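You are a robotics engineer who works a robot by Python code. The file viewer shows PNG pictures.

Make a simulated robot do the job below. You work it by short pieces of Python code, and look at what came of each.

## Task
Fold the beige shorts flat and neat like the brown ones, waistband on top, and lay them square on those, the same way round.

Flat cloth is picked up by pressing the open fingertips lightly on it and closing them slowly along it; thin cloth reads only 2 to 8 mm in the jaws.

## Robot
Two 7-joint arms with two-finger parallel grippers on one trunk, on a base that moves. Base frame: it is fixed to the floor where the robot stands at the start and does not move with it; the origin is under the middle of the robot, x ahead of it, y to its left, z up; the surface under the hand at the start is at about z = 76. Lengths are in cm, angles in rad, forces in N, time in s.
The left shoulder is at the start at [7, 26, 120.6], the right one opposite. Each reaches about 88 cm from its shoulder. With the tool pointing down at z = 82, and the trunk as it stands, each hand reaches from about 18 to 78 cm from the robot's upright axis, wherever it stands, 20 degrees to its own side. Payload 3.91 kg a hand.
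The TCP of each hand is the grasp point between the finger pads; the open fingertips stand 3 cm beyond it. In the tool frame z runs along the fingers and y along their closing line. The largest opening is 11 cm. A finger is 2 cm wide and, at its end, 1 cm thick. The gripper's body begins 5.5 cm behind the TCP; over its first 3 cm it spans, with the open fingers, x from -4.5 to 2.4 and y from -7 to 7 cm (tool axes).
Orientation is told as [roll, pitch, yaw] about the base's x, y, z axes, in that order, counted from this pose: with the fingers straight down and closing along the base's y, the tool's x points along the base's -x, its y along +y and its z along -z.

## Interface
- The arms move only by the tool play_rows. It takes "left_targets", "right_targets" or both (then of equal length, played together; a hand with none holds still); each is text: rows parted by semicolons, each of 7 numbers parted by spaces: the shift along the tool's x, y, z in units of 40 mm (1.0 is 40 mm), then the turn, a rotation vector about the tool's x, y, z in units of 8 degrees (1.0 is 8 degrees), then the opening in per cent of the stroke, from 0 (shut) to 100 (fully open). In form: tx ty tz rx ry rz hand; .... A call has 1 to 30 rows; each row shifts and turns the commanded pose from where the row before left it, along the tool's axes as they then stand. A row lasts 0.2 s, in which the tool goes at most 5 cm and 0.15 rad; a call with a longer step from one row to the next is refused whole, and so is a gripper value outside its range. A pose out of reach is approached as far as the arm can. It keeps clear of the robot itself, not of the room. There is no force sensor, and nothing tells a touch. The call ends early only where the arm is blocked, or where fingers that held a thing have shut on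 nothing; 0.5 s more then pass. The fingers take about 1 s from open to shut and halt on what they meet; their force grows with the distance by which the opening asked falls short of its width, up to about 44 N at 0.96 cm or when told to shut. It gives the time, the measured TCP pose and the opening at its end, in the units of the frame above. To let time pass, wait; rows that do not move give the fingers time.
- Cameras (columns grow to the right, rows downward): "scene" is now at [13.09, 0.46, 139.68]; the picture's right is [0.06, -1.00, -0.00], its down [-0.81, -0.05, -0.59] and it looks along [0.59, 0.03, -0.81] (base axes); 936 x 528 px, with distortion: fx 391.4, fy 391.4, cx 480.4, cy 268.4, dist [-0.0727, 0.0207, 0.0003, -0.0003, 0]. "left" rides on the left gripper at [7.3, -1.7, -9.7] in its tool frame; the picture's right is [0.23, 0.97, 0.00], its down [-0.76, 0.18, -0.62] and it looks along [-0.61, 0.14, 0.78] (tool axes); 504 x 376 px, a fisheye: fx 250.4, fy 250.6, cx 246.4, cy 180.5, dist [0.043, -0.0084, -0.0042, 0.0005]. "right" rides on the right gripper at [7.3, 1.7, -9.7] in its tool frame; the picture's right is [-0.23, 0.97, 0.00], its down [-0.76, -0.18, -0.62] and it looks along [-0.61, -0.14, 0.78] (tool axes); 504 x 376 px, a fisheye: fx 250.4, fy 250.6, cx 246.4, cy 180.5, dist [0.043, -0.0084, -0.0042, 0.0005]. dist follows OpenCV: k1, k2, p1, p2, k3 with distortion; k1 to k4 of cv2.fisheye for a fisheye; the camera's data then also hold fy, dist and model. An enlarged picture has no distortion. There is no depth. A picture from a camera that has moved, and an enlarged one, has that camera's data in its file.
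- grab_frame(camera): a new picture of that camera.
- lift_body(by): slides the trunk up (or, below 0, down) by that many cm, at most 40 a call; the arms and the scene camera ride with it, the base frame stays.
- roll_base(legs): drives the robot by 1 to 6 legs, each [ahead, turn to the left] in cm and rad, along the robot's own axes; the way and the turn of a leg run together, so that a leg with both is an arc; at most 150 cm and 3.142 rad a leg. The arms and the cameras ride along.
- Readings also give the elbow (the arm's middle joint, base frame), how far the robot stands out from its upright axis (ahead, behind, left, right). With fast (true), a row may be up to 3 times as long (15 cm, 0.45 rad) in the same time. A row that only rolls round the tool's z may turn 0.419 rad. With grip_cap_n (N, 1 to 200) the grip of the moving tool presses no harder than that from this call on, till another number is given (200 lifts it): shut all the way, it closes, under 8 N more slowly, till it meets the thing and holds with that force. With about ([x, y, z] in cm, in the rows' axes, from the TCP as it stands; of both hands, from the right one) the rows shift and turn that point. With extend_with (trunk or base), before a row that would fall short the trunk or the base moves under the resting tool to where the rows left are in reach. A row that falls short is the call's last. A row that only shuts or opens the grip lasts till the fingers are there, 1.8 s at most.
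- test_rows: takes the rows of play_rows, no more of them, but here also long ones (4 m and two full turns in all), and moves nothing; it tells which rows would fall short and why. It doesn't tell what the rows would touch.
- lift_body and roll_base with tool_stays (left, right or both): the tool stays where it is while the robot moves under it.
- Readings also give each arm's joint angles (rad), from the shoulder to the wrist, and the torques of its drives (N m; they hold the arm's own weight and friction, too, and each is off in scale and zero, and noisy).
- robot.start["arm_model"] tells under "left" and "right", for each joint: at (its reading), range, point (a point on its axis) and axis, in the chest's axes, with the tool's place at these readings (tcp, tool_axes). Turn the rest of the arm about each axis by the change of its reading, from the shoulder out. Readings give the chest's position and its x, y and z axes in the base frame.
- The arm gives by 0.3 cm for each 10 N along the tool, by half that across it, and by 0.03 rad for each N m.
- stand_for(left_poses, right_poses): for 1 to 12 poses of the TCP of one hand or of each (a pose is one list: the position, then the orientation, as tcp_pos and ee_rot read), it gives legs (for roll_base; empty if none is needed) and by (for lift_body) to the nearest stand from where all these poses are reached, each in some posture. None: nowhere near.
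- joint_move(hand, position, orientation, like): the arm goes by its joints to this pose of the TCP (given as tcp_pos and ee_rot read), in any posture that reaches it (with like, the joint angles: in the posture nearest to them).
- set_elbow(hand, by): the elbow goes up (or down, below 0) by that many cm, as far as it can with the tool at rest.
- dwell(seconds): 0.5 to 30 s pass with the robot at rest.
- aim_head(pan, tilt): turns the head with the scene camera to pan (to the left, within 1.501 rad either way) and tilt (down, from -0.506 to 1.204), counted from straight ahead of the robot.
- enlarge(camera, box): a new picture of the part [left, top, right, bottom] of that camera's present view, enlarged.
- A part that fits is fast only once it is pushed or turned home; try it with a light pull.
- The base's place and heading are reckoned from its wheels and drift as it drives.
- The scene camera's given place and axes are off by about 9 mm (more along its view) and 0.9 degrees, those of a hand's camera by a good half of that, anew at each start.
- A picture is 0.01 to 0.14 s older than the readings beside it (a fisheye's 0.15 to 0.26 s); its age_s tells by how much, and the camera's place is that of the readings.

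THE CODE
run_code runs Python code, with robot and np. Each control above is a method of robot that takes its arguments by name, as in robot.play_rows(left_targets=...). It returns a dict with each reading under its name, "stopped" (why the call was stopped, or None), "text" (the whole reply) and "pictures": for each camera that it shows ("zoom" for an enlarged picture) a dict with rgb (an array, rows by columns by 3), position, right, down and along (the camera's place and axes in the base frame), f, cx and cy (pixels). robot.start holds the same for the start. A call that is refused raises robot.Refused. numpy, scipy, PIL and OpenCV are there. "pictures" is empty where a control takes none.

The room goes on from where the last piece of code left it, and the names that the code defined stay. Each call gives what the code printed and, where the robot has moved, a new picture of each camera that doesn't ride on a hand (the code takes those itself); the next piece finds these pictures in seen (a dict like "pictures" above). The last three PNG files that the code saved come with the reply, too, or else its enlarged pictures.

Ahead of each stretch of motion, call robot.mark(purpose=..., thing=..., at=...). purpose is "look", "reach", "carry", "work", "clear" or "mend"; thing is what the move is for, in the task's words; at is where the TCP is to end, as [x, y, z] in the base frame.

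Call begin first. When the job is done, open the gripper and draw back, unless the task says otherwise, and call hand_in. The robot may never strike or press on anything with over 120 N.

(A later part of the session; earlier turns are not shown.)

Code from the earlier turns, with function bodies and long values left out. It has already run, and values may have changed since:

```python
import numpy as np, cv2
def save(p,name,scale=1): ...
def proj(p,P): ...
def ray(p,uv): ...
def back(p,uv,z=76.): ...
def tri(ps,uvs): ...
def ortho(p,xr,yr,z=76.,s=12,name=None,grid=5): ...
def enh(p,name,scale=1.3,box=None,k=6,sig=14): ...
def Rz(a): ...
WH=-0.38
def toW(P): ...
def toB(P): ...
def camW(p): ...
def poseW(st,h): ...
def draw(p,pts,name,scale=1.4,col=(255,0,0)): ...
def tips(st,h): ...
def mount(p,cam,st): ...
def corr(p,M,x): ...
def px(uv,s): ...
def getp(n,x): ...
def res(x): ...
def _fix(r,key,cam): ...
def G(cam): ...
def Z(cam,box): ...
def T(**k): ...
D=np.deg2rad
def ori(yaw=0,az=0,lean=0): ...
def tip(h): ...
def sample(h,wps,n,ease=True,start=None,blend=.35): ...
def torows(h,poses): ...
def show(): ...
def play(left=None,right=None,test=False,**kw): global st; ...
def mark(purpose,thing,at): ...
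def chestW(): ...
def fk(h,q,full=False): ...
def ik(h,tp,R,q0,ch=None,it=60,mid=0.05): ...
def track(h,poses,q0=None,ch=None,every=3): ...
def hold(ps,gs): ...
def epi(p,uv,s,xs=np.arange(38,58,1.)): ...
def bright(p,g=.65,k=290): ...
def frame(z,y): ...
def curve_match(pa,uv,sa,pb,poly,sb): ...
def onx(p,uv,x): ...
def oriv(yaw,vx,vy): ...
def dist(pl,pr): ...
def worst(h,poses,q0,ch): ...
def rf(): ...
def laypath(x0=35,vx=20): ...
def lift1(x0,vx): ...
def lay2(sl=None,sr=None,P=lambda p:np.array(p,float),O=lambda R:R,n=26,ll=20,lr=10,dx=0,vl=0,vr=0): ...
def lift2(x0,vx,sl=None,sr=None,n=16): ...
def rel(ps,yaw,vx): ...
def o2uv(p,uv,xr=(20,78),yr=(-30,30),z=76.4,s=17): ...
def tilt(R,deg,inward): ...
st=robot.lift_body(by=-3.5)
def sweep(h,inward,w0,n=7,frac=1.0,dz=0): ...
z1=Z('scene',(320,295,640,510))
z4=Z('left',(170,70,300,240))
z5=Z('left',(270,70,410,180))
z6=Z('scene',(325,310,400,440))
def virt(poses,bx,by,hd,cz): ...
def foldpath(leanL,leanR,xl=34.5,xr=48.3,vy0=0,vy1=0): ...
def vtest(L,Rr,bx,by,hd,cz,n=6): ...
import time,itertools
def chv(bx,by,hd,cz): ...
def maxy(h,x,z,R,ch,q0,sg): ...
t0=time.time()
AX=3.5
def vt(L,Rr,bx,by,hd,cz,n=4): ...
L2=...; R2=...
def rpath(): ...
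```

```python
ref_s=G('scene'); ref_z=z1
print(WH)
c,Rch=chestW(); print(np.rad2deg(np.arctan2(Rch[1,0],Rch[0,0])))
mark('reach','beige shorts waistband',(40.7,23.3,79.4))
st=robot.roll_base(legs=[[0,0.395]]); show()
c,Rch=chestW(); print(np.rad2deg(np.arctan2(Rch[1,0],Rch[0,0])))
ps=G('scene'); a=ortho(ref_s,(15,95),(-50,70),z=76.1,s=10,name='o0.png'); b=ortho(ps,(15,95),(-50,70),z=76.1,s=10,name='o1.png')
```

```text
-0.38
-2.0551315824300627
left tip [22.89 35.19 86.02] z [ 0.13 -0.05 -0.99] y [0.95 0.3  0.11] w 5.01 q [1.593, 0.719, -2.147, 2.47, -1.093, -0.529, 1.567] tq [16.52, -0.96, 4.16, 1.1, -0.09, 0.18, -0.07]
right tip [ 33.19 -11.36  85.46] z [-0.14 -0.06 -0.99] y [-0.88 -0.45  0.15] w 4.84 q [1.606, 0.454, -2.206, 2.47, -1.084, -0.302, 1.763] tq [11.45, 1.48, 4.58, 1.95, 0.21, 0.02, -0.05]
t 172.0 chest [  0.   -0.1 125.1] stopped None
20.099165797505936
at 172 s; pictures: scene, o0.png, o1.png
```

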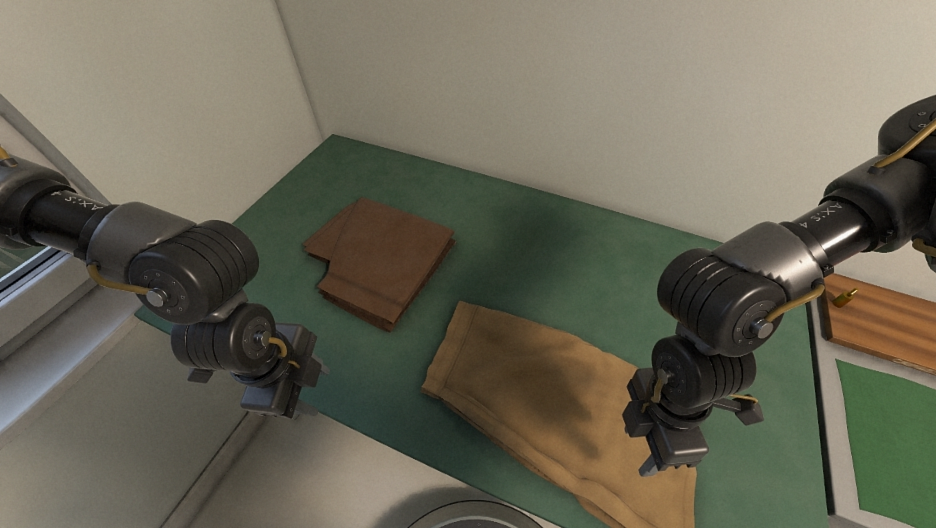

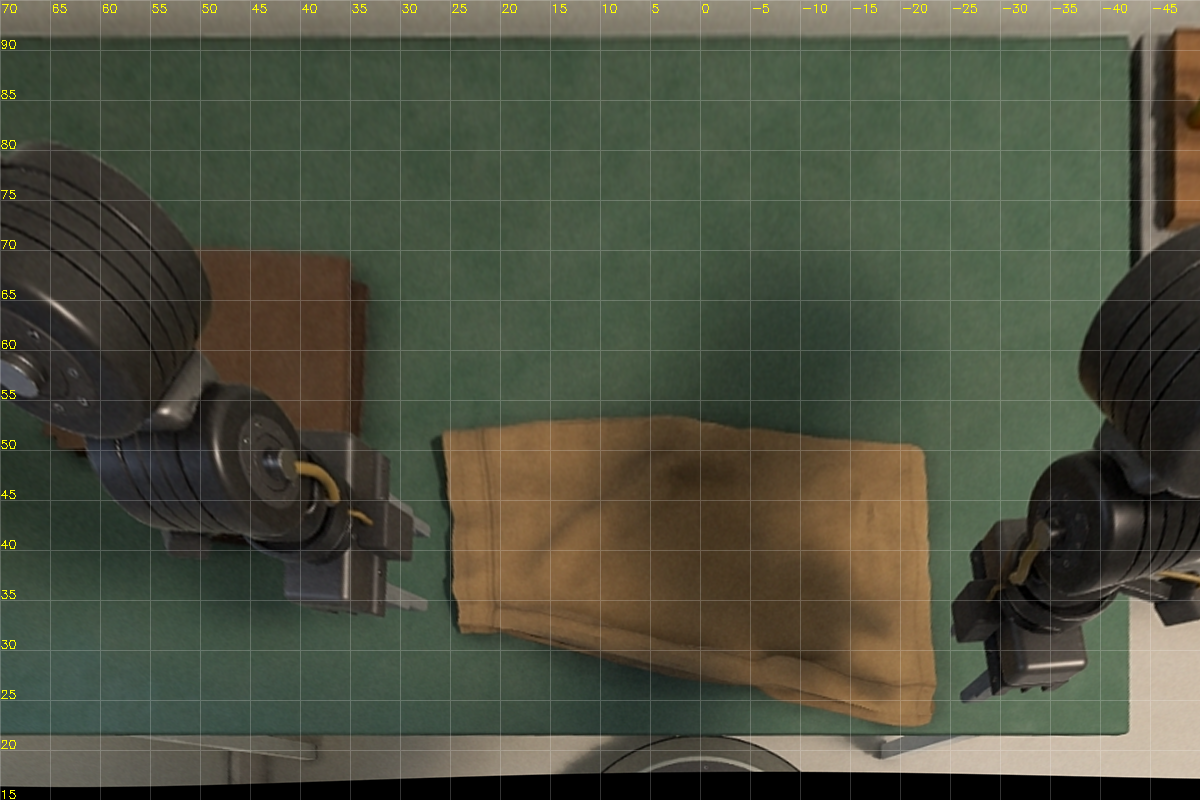

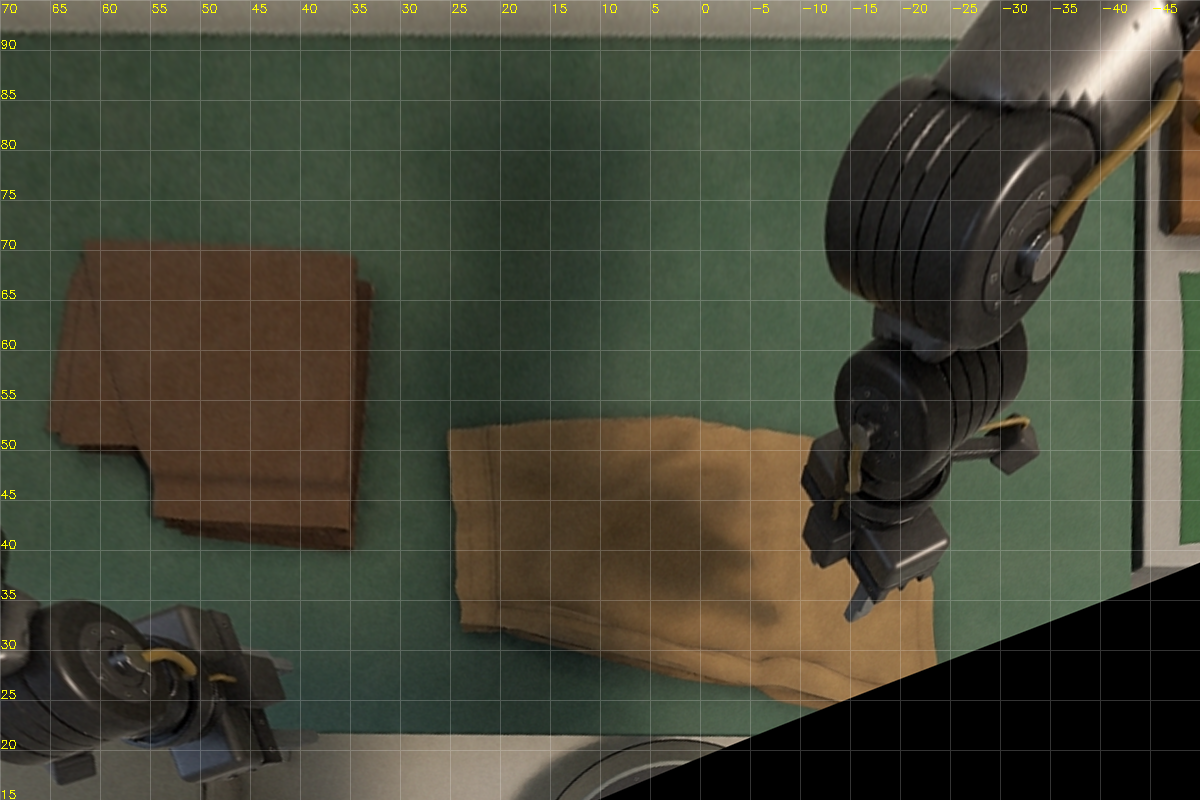

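```python
zb=Z('scene',(280,180,480,345)); save(zb,'zb.png',1.5)
Rp=oriv(180+AX,0,-5)
Rg=sample('right',[((38,8,86),oriv(150,-3,-1),45),((40.7,22.4,82.5),Rp,43)],16)
r=play(right=Rg,test=True)
if 'every row' in r['text']:
    mark('reach','beige shorts waistband',(40.7,22.6,85.5))
    st=robot.aim_head(pan=-0.25,tilt=0.93)
    play(right=Rg)
    ps=G('scene'); pl_=G('left'); pr_=G('right'); save(pl_,'l.png',2); save(pr_,'r.png',2)
```

```text
right rows 16 max step [2.871 0.096]
every row is in reach
left tip [22.88 35.24 85.99] z [ 0.13 -0.05 -0.99] y [0.95 0.3  0.11] w 5.01 q [1.592, 0.719, -2.147, 2.468, -1.093, -0.531, 1.566] tq [16.25, -0.29, 3.9, 0.65, 0.06, -0.01, -0.2]
right tip [40.68 22.38 82.46] z [-0.   -0.09 -1.  ] y [ 0.06 -0.99  0.08] w 4.84 q [1.56, -0.34, -2.128, 1.25, -1.117, 0.195, 0.339] tq [14.17, 0.71, 5.95, -2.08, -0.23, 0.04, -0.05]
t 176.9 chest [  0.   -0.  125.2] stopped None
at 177 s; pictures: scene, zb.png, l.png, r.png
```

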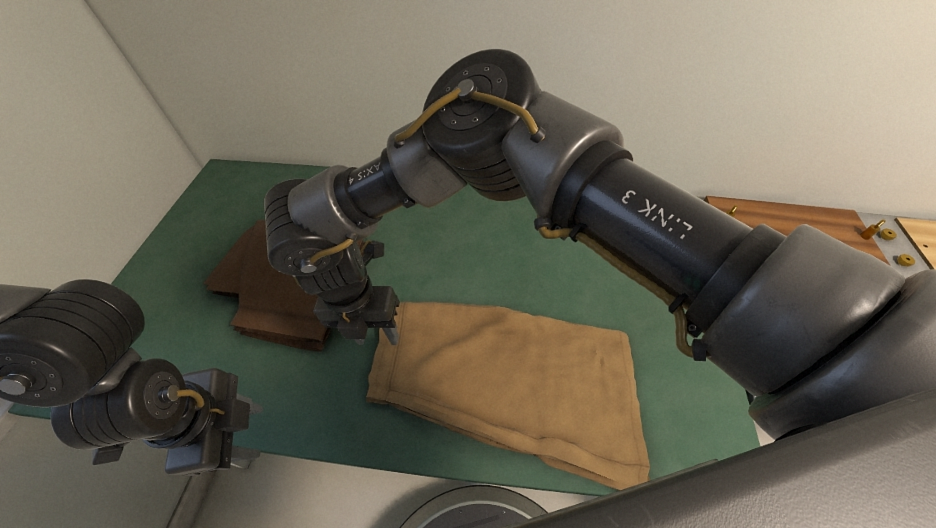

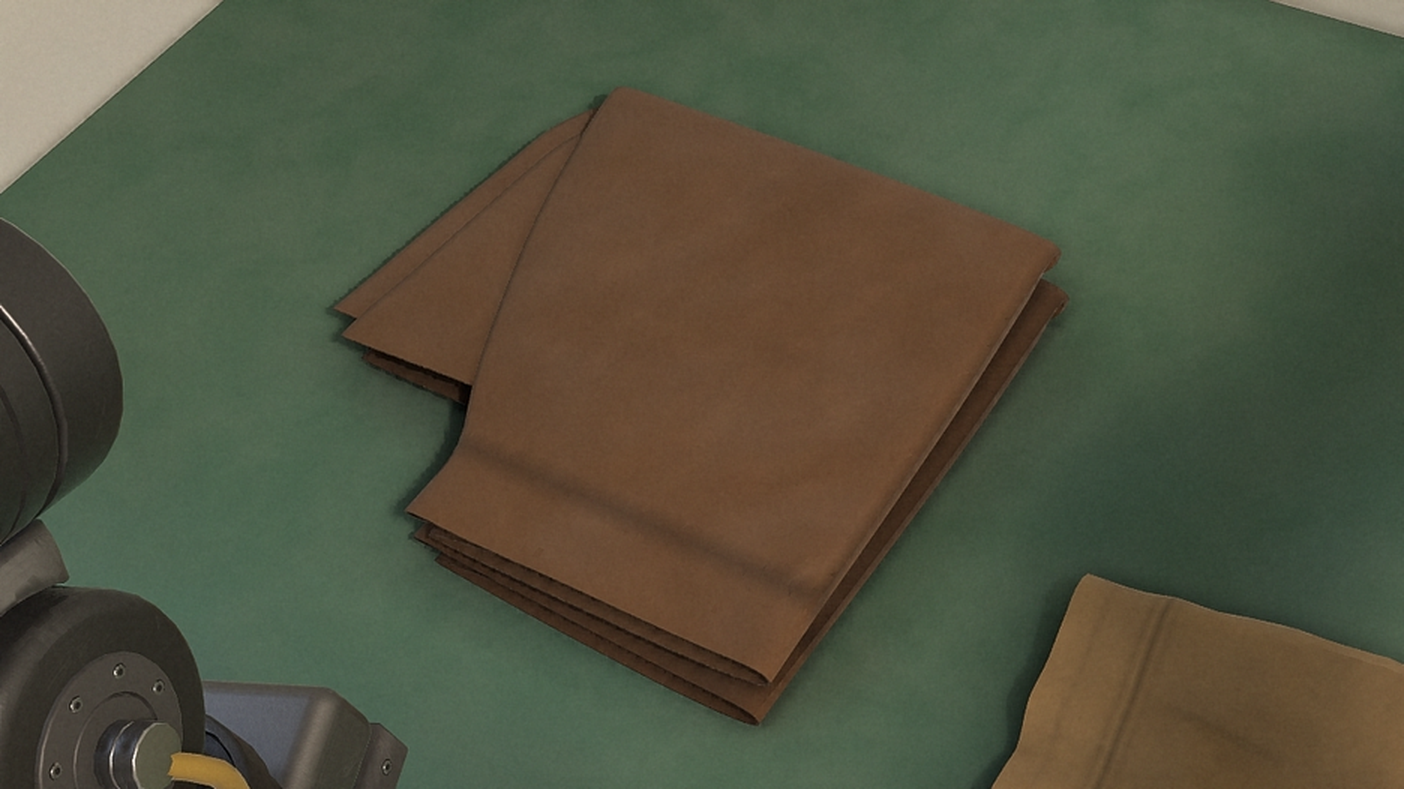

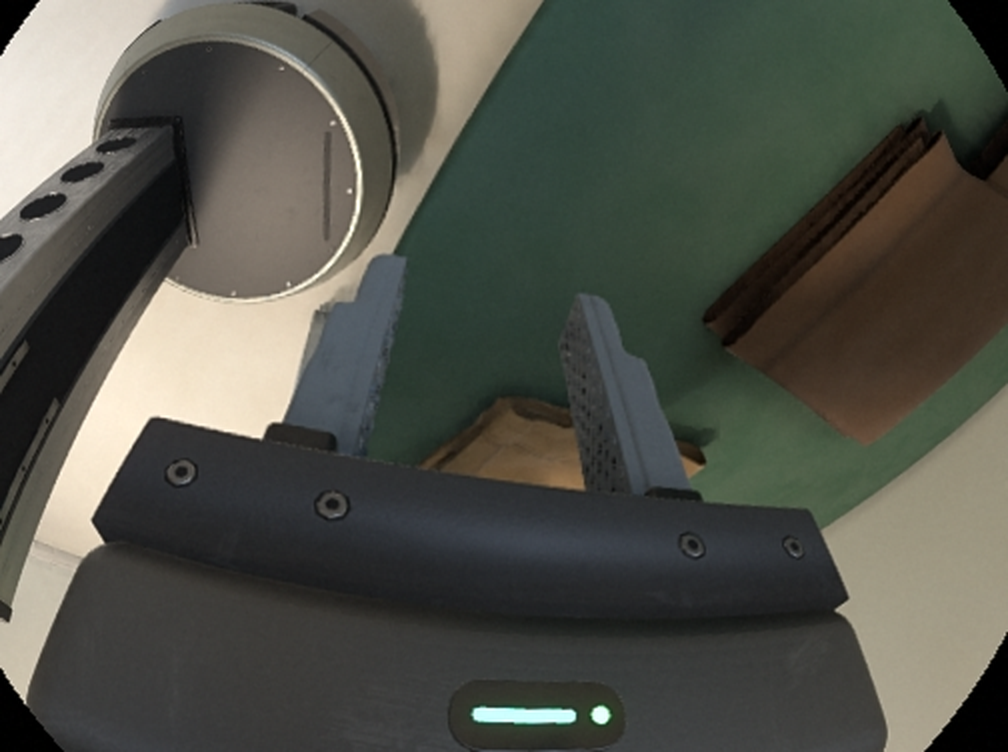

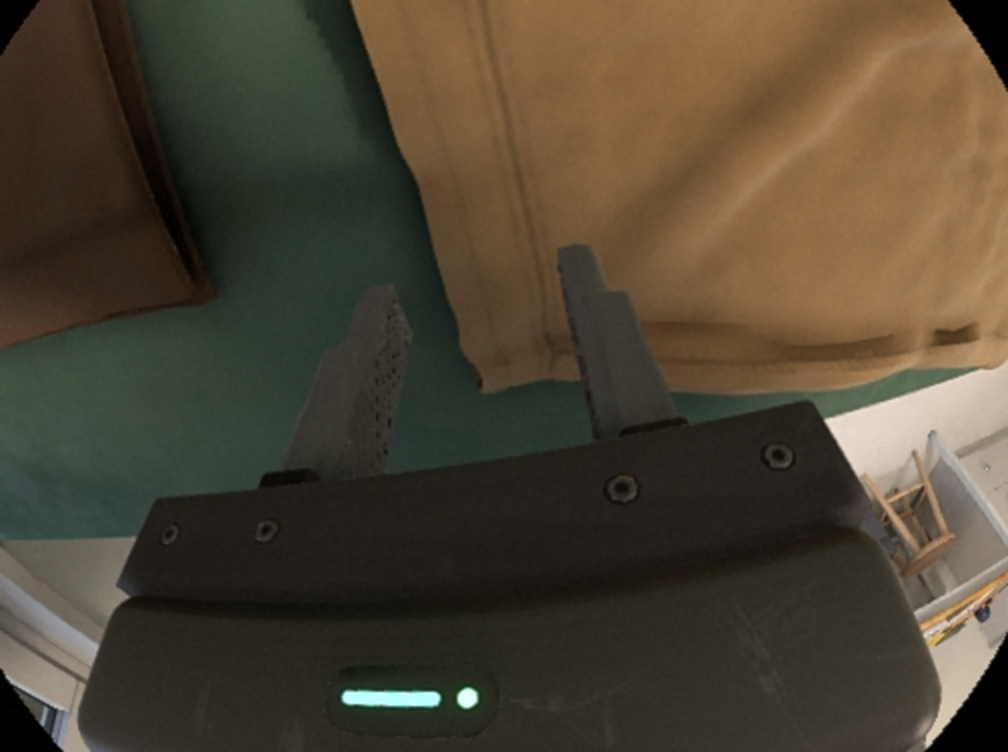

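```python
zl=Z('left',(335,40,500,230)); save(zl,'zl.png',2)
zs=Z('scene',(340,290,460,410)); save(zs,'zs.png',1.6)
ortho(pr_,(28,54),(12,38),z=77.0,s=30,name='o.png',grid=2)
```

```text
at 177 s; pictures: zl.png, zs.png, o.png
```

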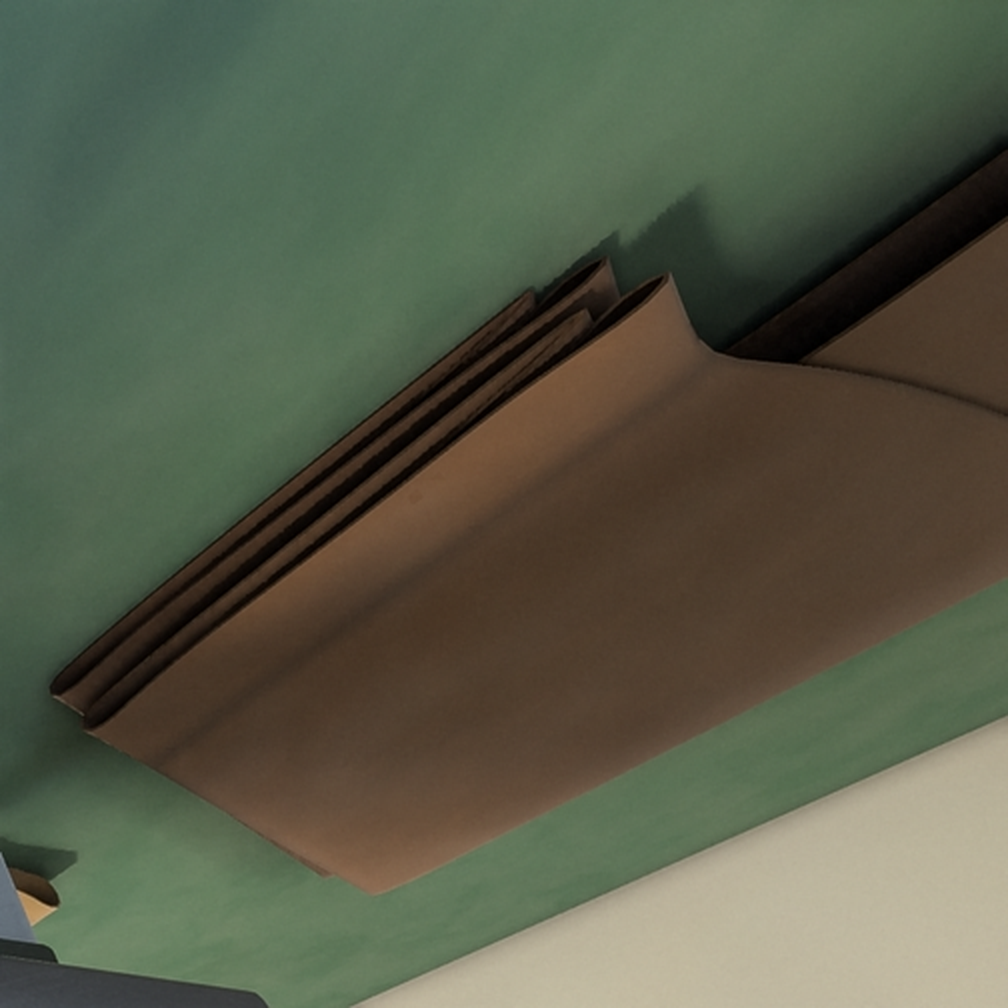

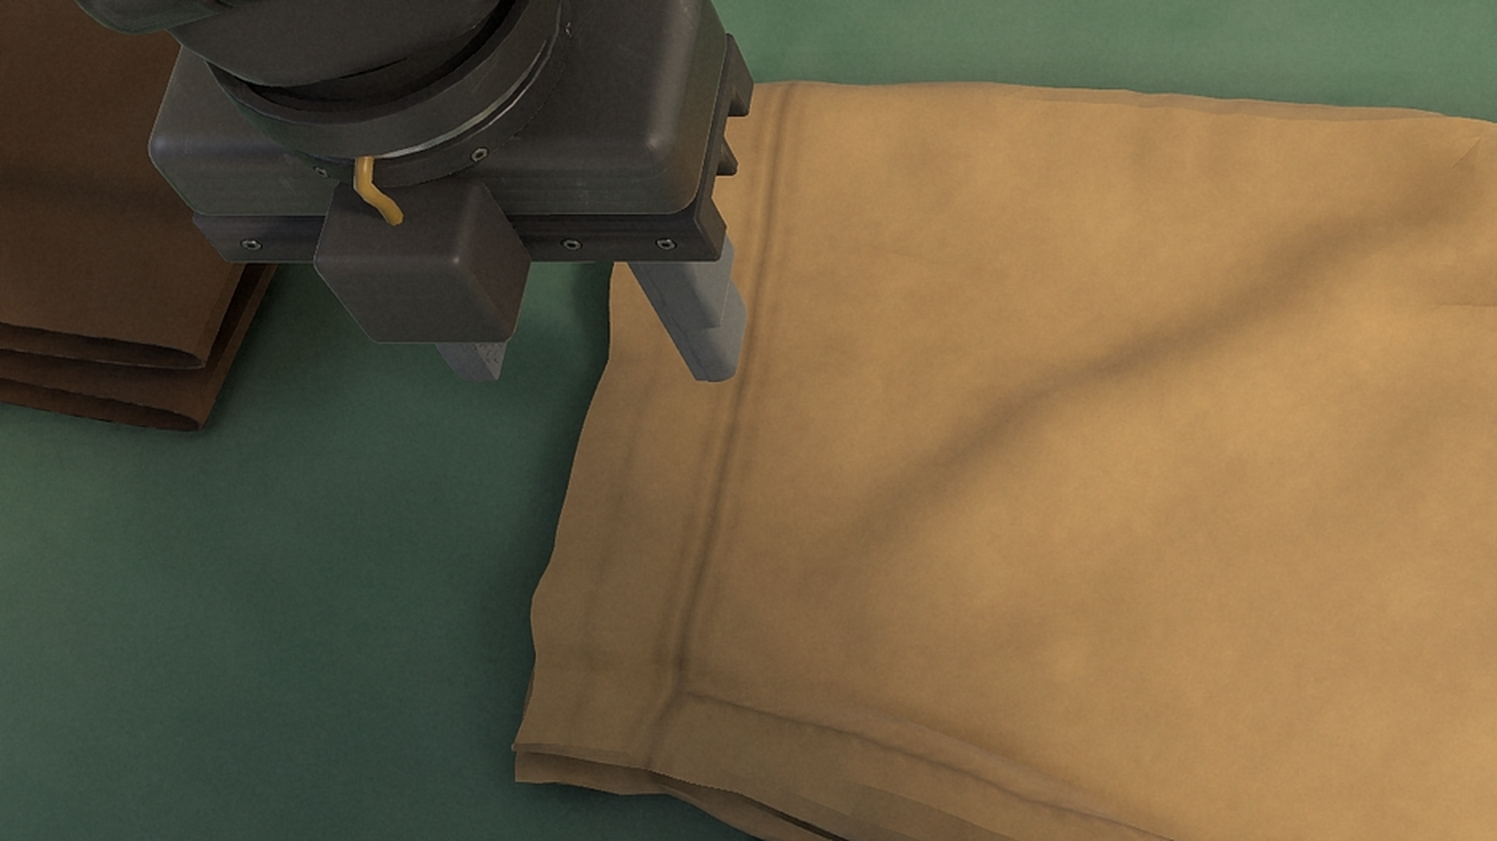

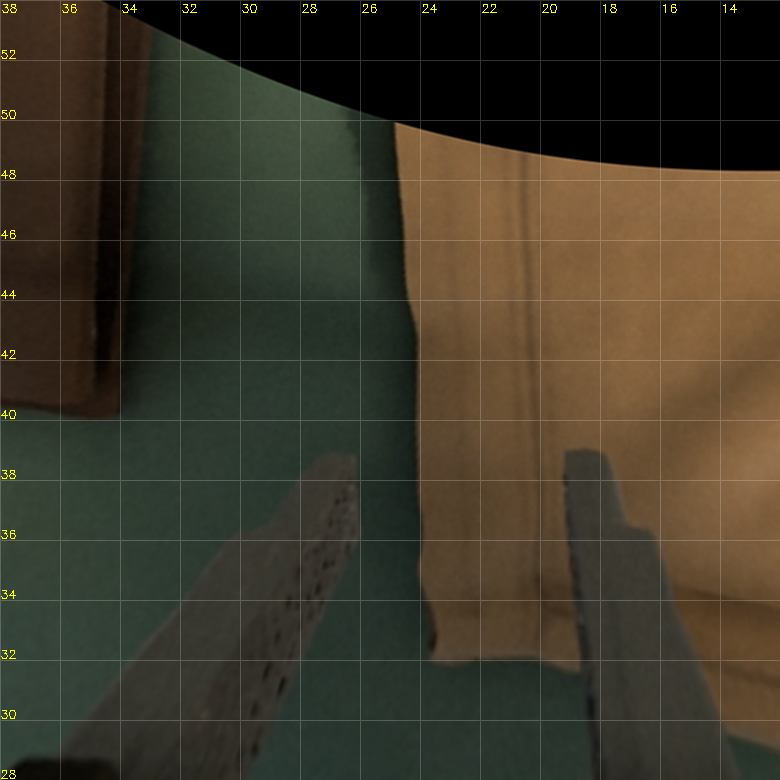

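```python
for nm,a,b in [('waistL top',(668,272),(406,512)),('waistR top',(88,730),(771,682)),('waistR low',(52,693),(760,722)),('foldR top',(380,893),(1058,248)),('waistL 2nd',(607,257),(413,536)),('band L',(715,352),(462,442))]:
    print(nm,tri([zl,zb],[px(a,2),px(b,1.5)]))
Rp=oriv(180+AX,0,-4)
Rg=sample('right',[((40.7,23.0,78.5),Rp,43),((40.7,23.0,76.28),Rp,43,4)],7)
r=play(right=Rg,test=True)
if 'every row' in r['text']:
    mark('reach','beige shorts waistband',(40.7,23.2,79.3))
    play(right=Rg)
    zs=Z('scene',(340,300,460,400)); save(zs,'zs.png',1.4); zr=Z('right',(150,60,370,250)); save(zr,'zr.png',1.8)
```

```text
waistL top (array([42.275, 52.894, 78.157]), [0.07, 0.07])
waistR top (array([41.151, 34.166, 78.119]), [0.05, 0.05])
waistR low (array([39.963, 34.275, 76.52 ]), [0.04, 0.04])
foldR top (array([67.13 , 33.311, 78.648]), [0.01, 0.01])
waistL 2nd (array([41.971, 52.844, 76.715]), [0.09, 0.09])
band L (array([46.41 , 53.002, 78.104]), [0.07, 0.07])
right rows 7 max step [1.569 0.006]
every row is in reach
left tip [22.84 35.25 86.01] z [ 0.13 -0.05 -0.99] y [0.95 0.3  0.11] w 5.01 q [1.597, 0.719, -2.147, 2.473, -1.094, -0.525, 1.571] tq [14.94, -0.58, 4.28, 0.51, 0.25, 0.09, -0.22]
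right tip [40.74 23.   76.47] z [ 0.   -0.08 -1.  ] y [ 0.06 -1.    0.08] w 4.84 q [1.381, -0.365, -2.114, 1.047, -1.148, 0.087, 0.192] tq [13.09, -1.9, 5.05, -1.3, 0.04, -0.21, 0.03]
t 178.6 chest [ -0.  -0. 125.] stopped None
at 179 s; pictures: scene, zs.png, zr.png
```

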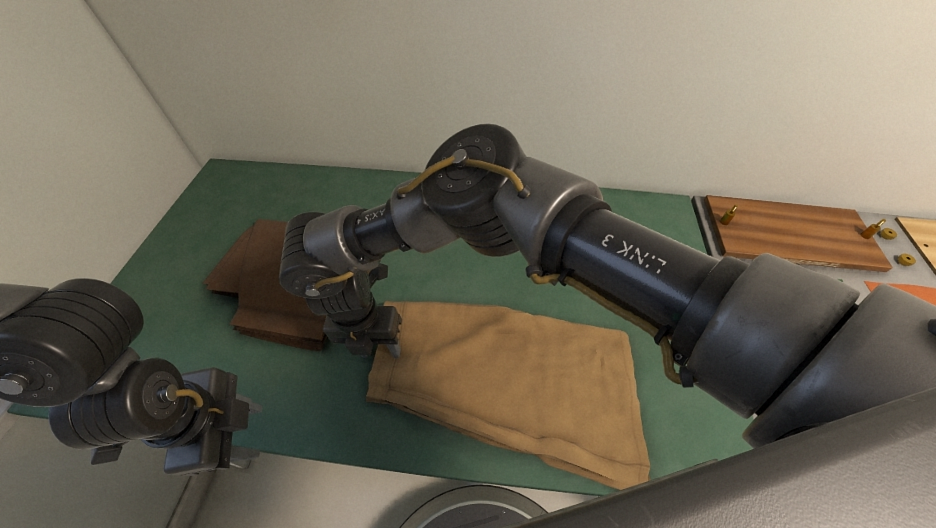

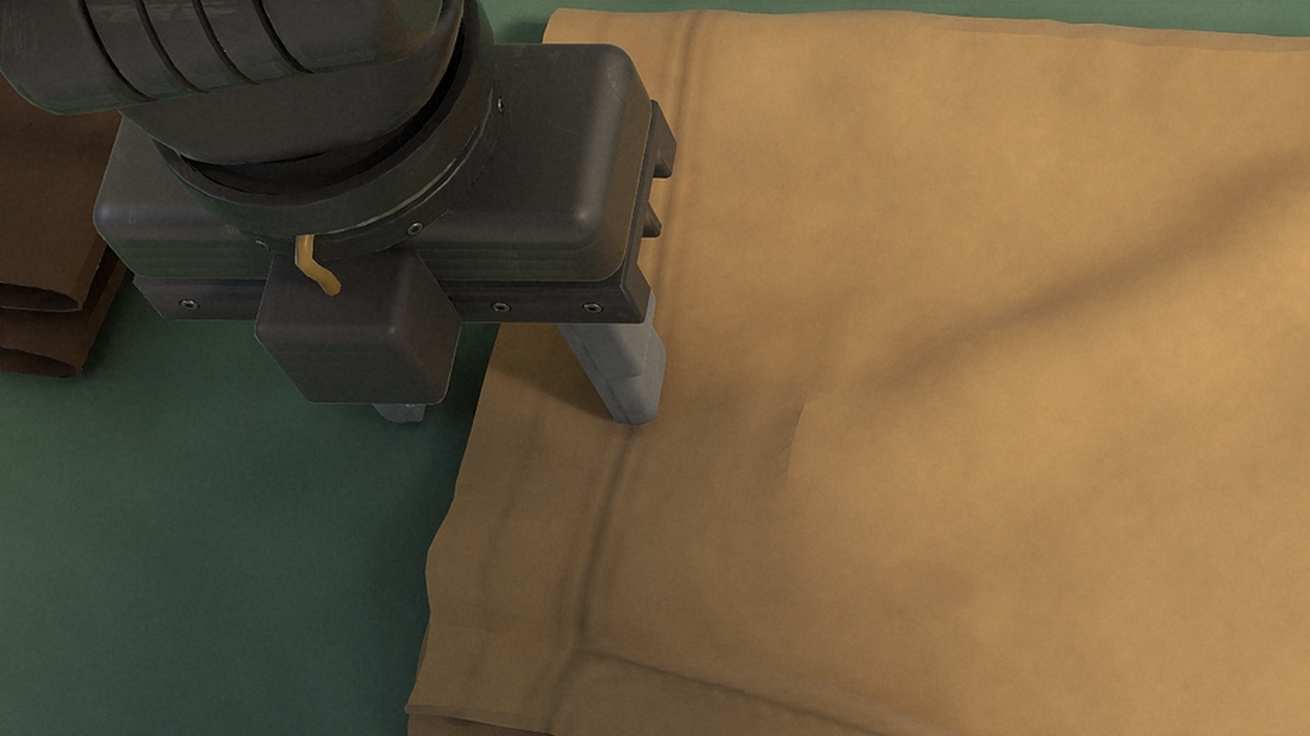

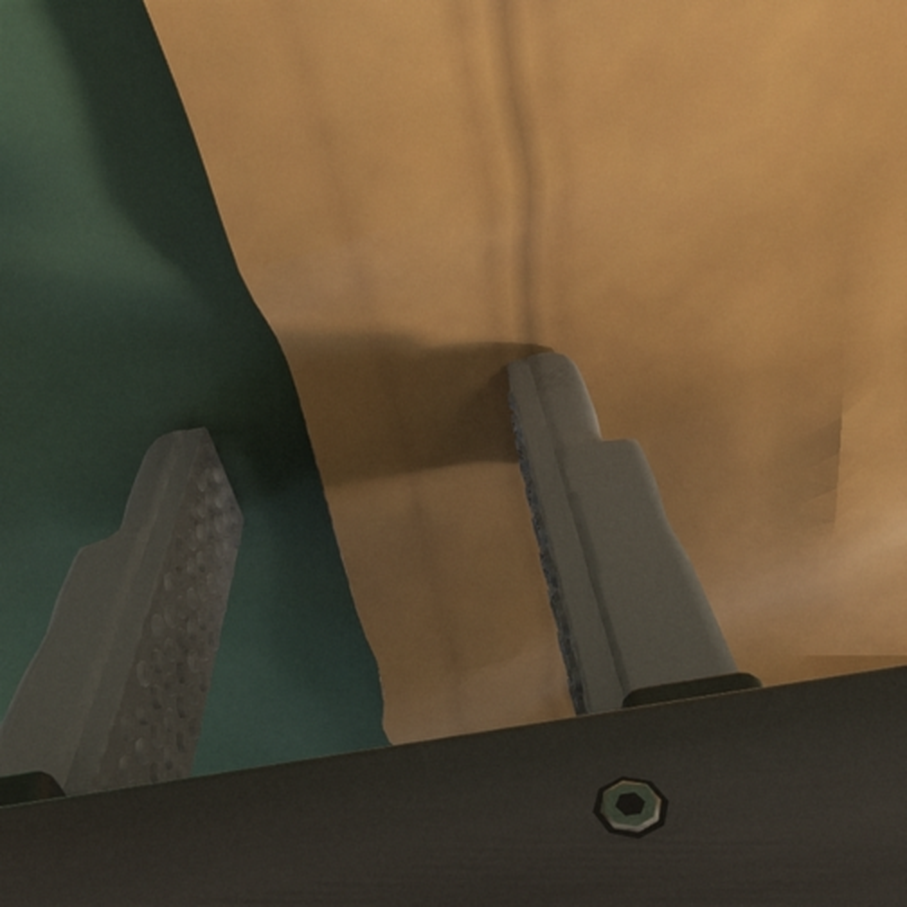

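```python
p,R=tip('right'); R2_=oriv(180+AX,0,-6.3); inw=np.array([np.sin(D(AX)),-np.cos(D(AX)),0])
Rg=[]; n=9
for k in range(1,n+1):
    u=k/n; w=4.84*(1-u)
    dz=-0.09+0.22*max(0,(u-.4)/.6)
    Rg.append((p+inw*(4.84/2-.3)*u+[0,0,dz],R2_,43*(1-u)))
Rg+=[Rg[-1]]*2
r=play(right=Rg,test=True)
if 'every row' in r['text']:
    mark('work','beige shorts waistband',(40.8,21.2,79.5))
    play(right=Rg)
    zs=Z('scene',(340,300,460,400)); save(zs,'zs.png',1.4); zr=Z('right',(150,60,370,250)); save(zr,'zr.png',1.8); zl=Z('left',(200,170,370,270)); save(zl,'zl.png',1.8)
```

```text
right rows 11 max step [0.239 0.031]
every row is in reach
left tip [22.84 35.28 86.01] z [ 0.13 -0.05 -0.99] y [0.95 0.3  0.11] w 5.01 q [1.597, 0.719, -2.147, 2.473, -1.094, -0.525, 1.571] tq [15.25, -1.58, 5.15, -0.03, 0.18, -0.08, -0.22]
right tip [40.82 21.   76.58] z [ 0.   -0.1  -0.99] y [ 0.06 -0.99  0.1 ] w 0.63 q [1.389, -0.323, -2.101, 1.124, -1.171, 0.066, 0.218] tq [12.48, -0.04, 4.12, -1.0, -0.76, 0.04, -0.07]
t 180.8 chest [ -0.1   0.  125. ] stopped None
at 181 s; pictures: scene, zs.png, zr.png, zl.png
```

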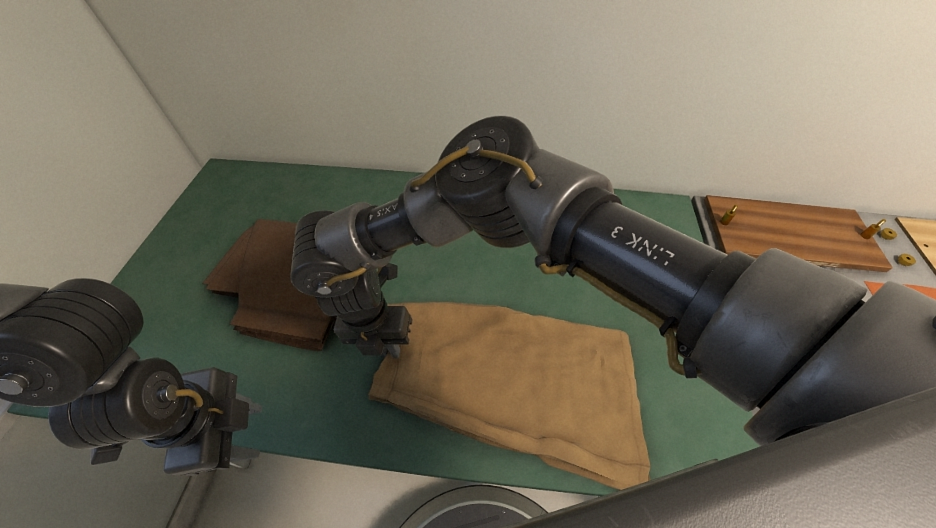

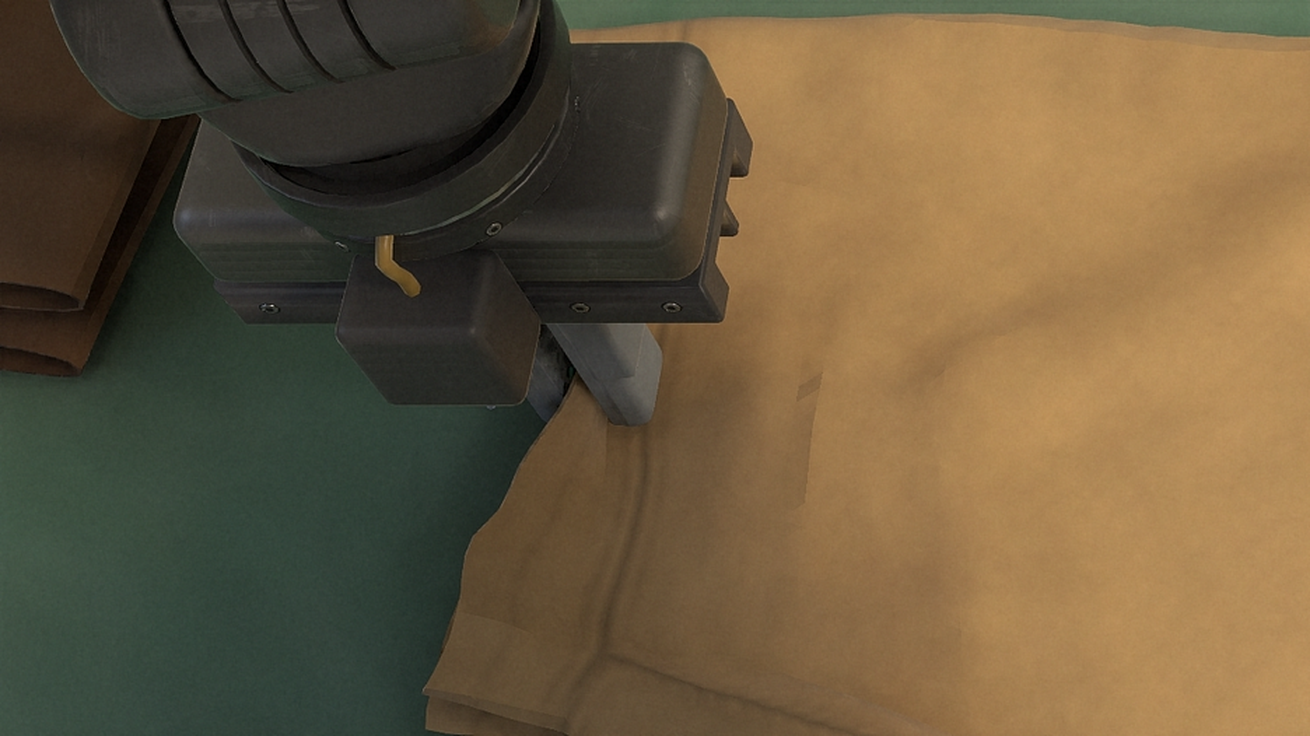

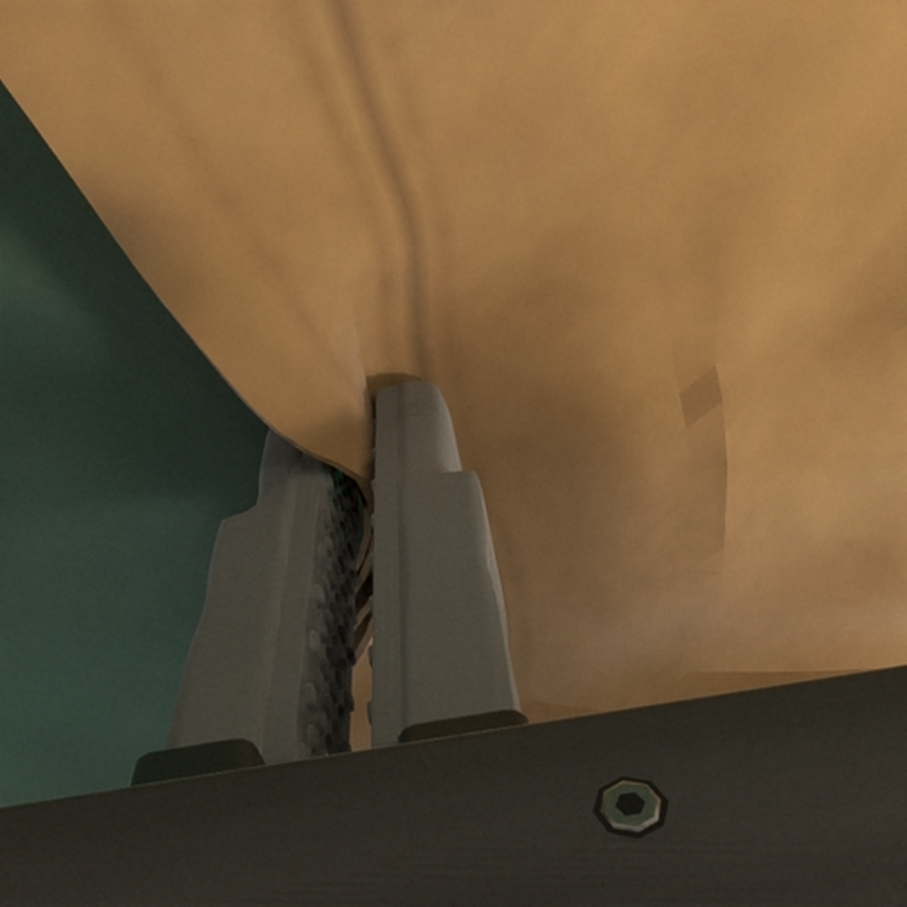

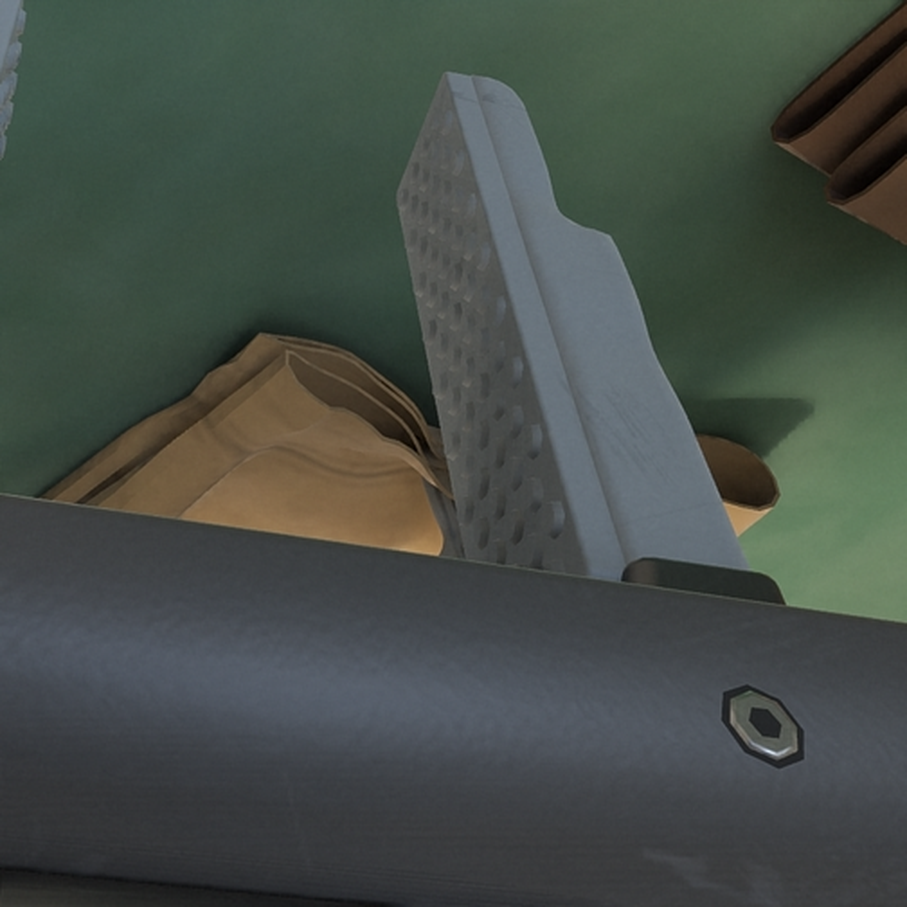

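```python
def fp(y,z,vy): return ((40.8+0.061*(21-y),y,z),oriv(180+AX,0,vy),0)
first=sample('right',[fp(20,79.5,-4),fp(10,88.3,0),fp(-1,99.5,4),fp(-9,97,13)],20)
second=sample('right',[fp(-16,91,22),fp(-22,84,33),fp(-25.5,79.5,39),fp(-26,78,40)],10,start=first[-1])
r=play(right=first+second,test=True)
if 'every row' in r['text']:
    mark('work','beige shorts waistband',(43.7,-28,80.3))
    play(right=first)
    ps=G('scene'); save(ps,'s.png',1.6); pr_=G('right'); save(pr_,'r.png',2)
```

```text
right rows 30 max step [3.406 0.067]
every row is in reach
left tip [22.88 35.24 86.  ] z [ 0.13 -0.05 -0.99] y [0.95 0.3  0.11] w 5.01 q [1.593, 0.719, -2.147, 2.471, -1.093, -0.529, 1.567] tq [15.44, -1.45, 4.5, 0.6, 0.17, 0.0, -0.2]
right tip [42.69 -9.1  96.86] z [-0.    0.23 -0.97] y [ 0.06 -0.97 -0.23] w 0.45 q [1.827, 0.84, -1.909, 2.498, -1.138, -0.098, 0.339] tq [11.3, -1.23, 6.89, -0.62, 0.63, -0.22, 0.04]
t 185.8 chest [  0.   -0.  125.1] stopped None
at 187 s; pictures: scene, s.png, r.png
```

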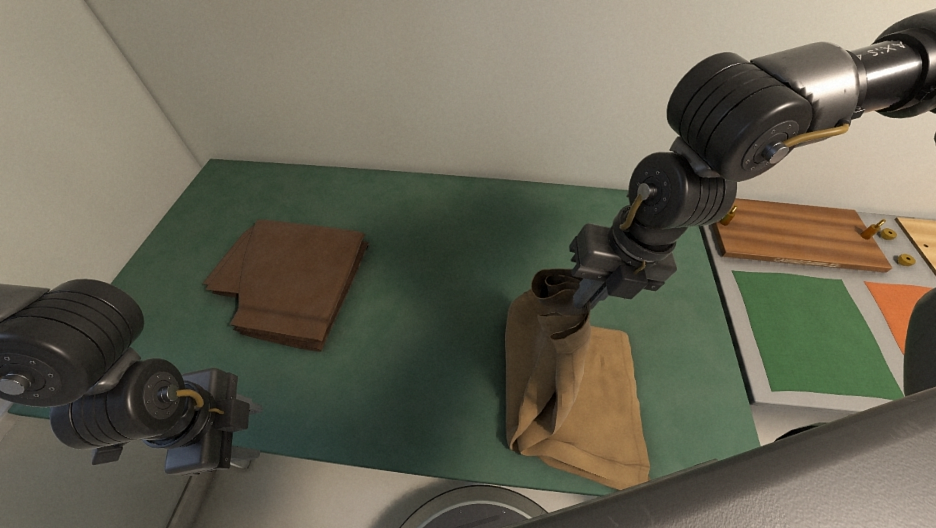

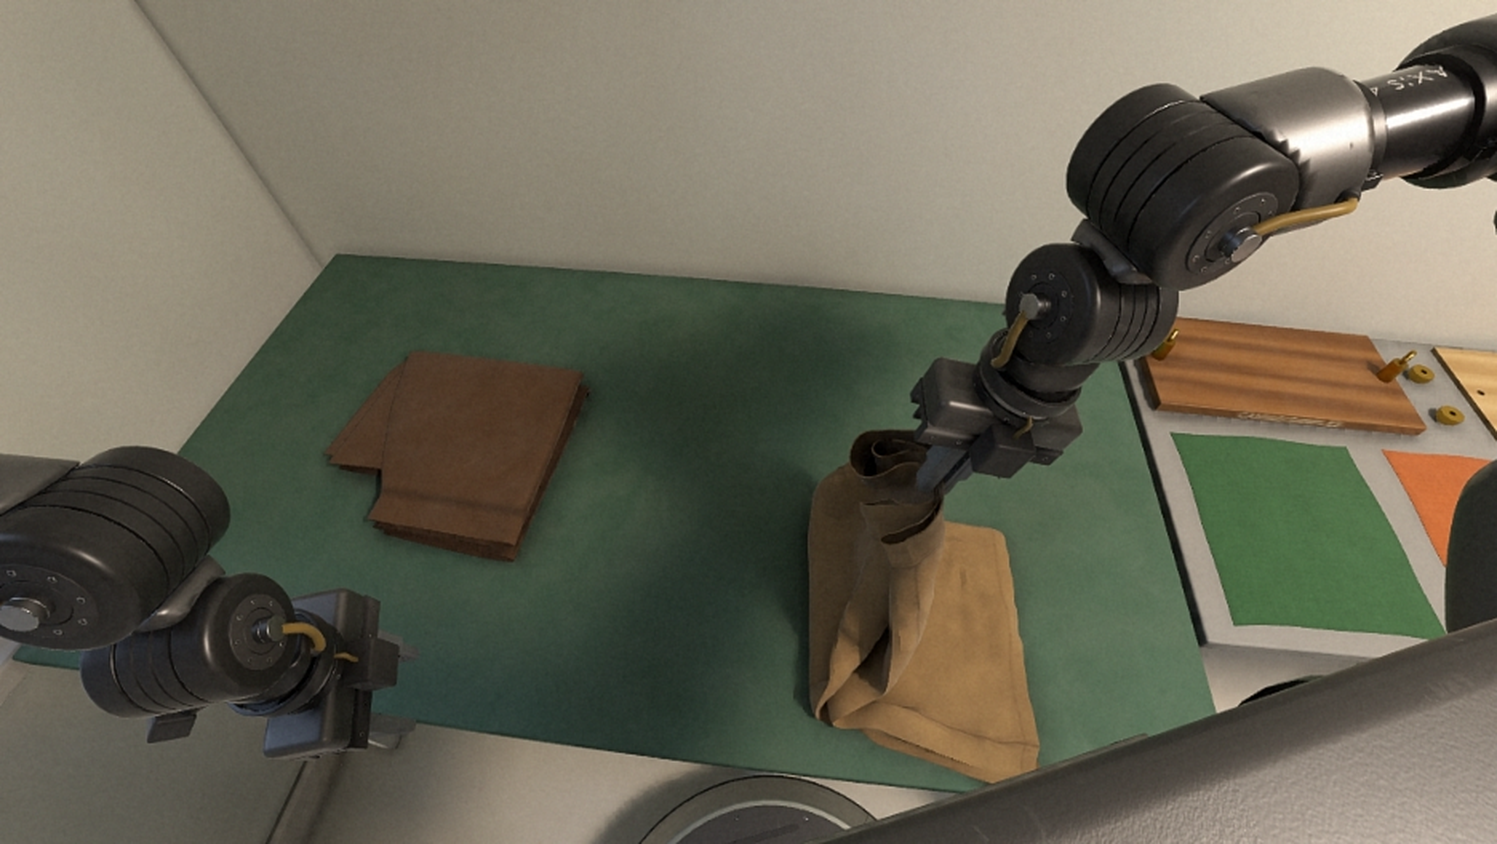

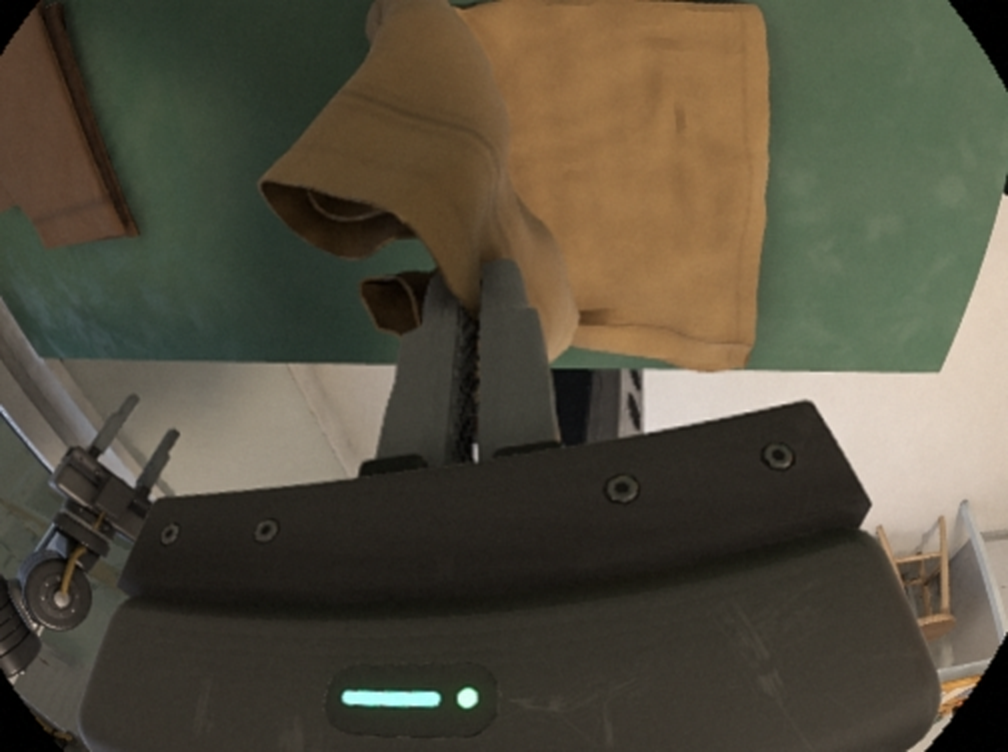

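```python
zs=Z('scene',(470,255,660,480)); save(zs,'zs.png',1.7)
pl_=G('left'); save(pl_,'l.png',2)
print(tri([ps,pr_],[px((866,432),1.6),px((262,183),2)]),tri([ps,pr_],[px((861,503),1.6),px((362,287),2)]))
```

```text
(array([47.348, -3.271, 97.427]), [0.01, 0.01]) (array([41.684, -3.316, 94.337]), [0.03, 0.03])
at 187 s; pictures: zs.png, l.png
```

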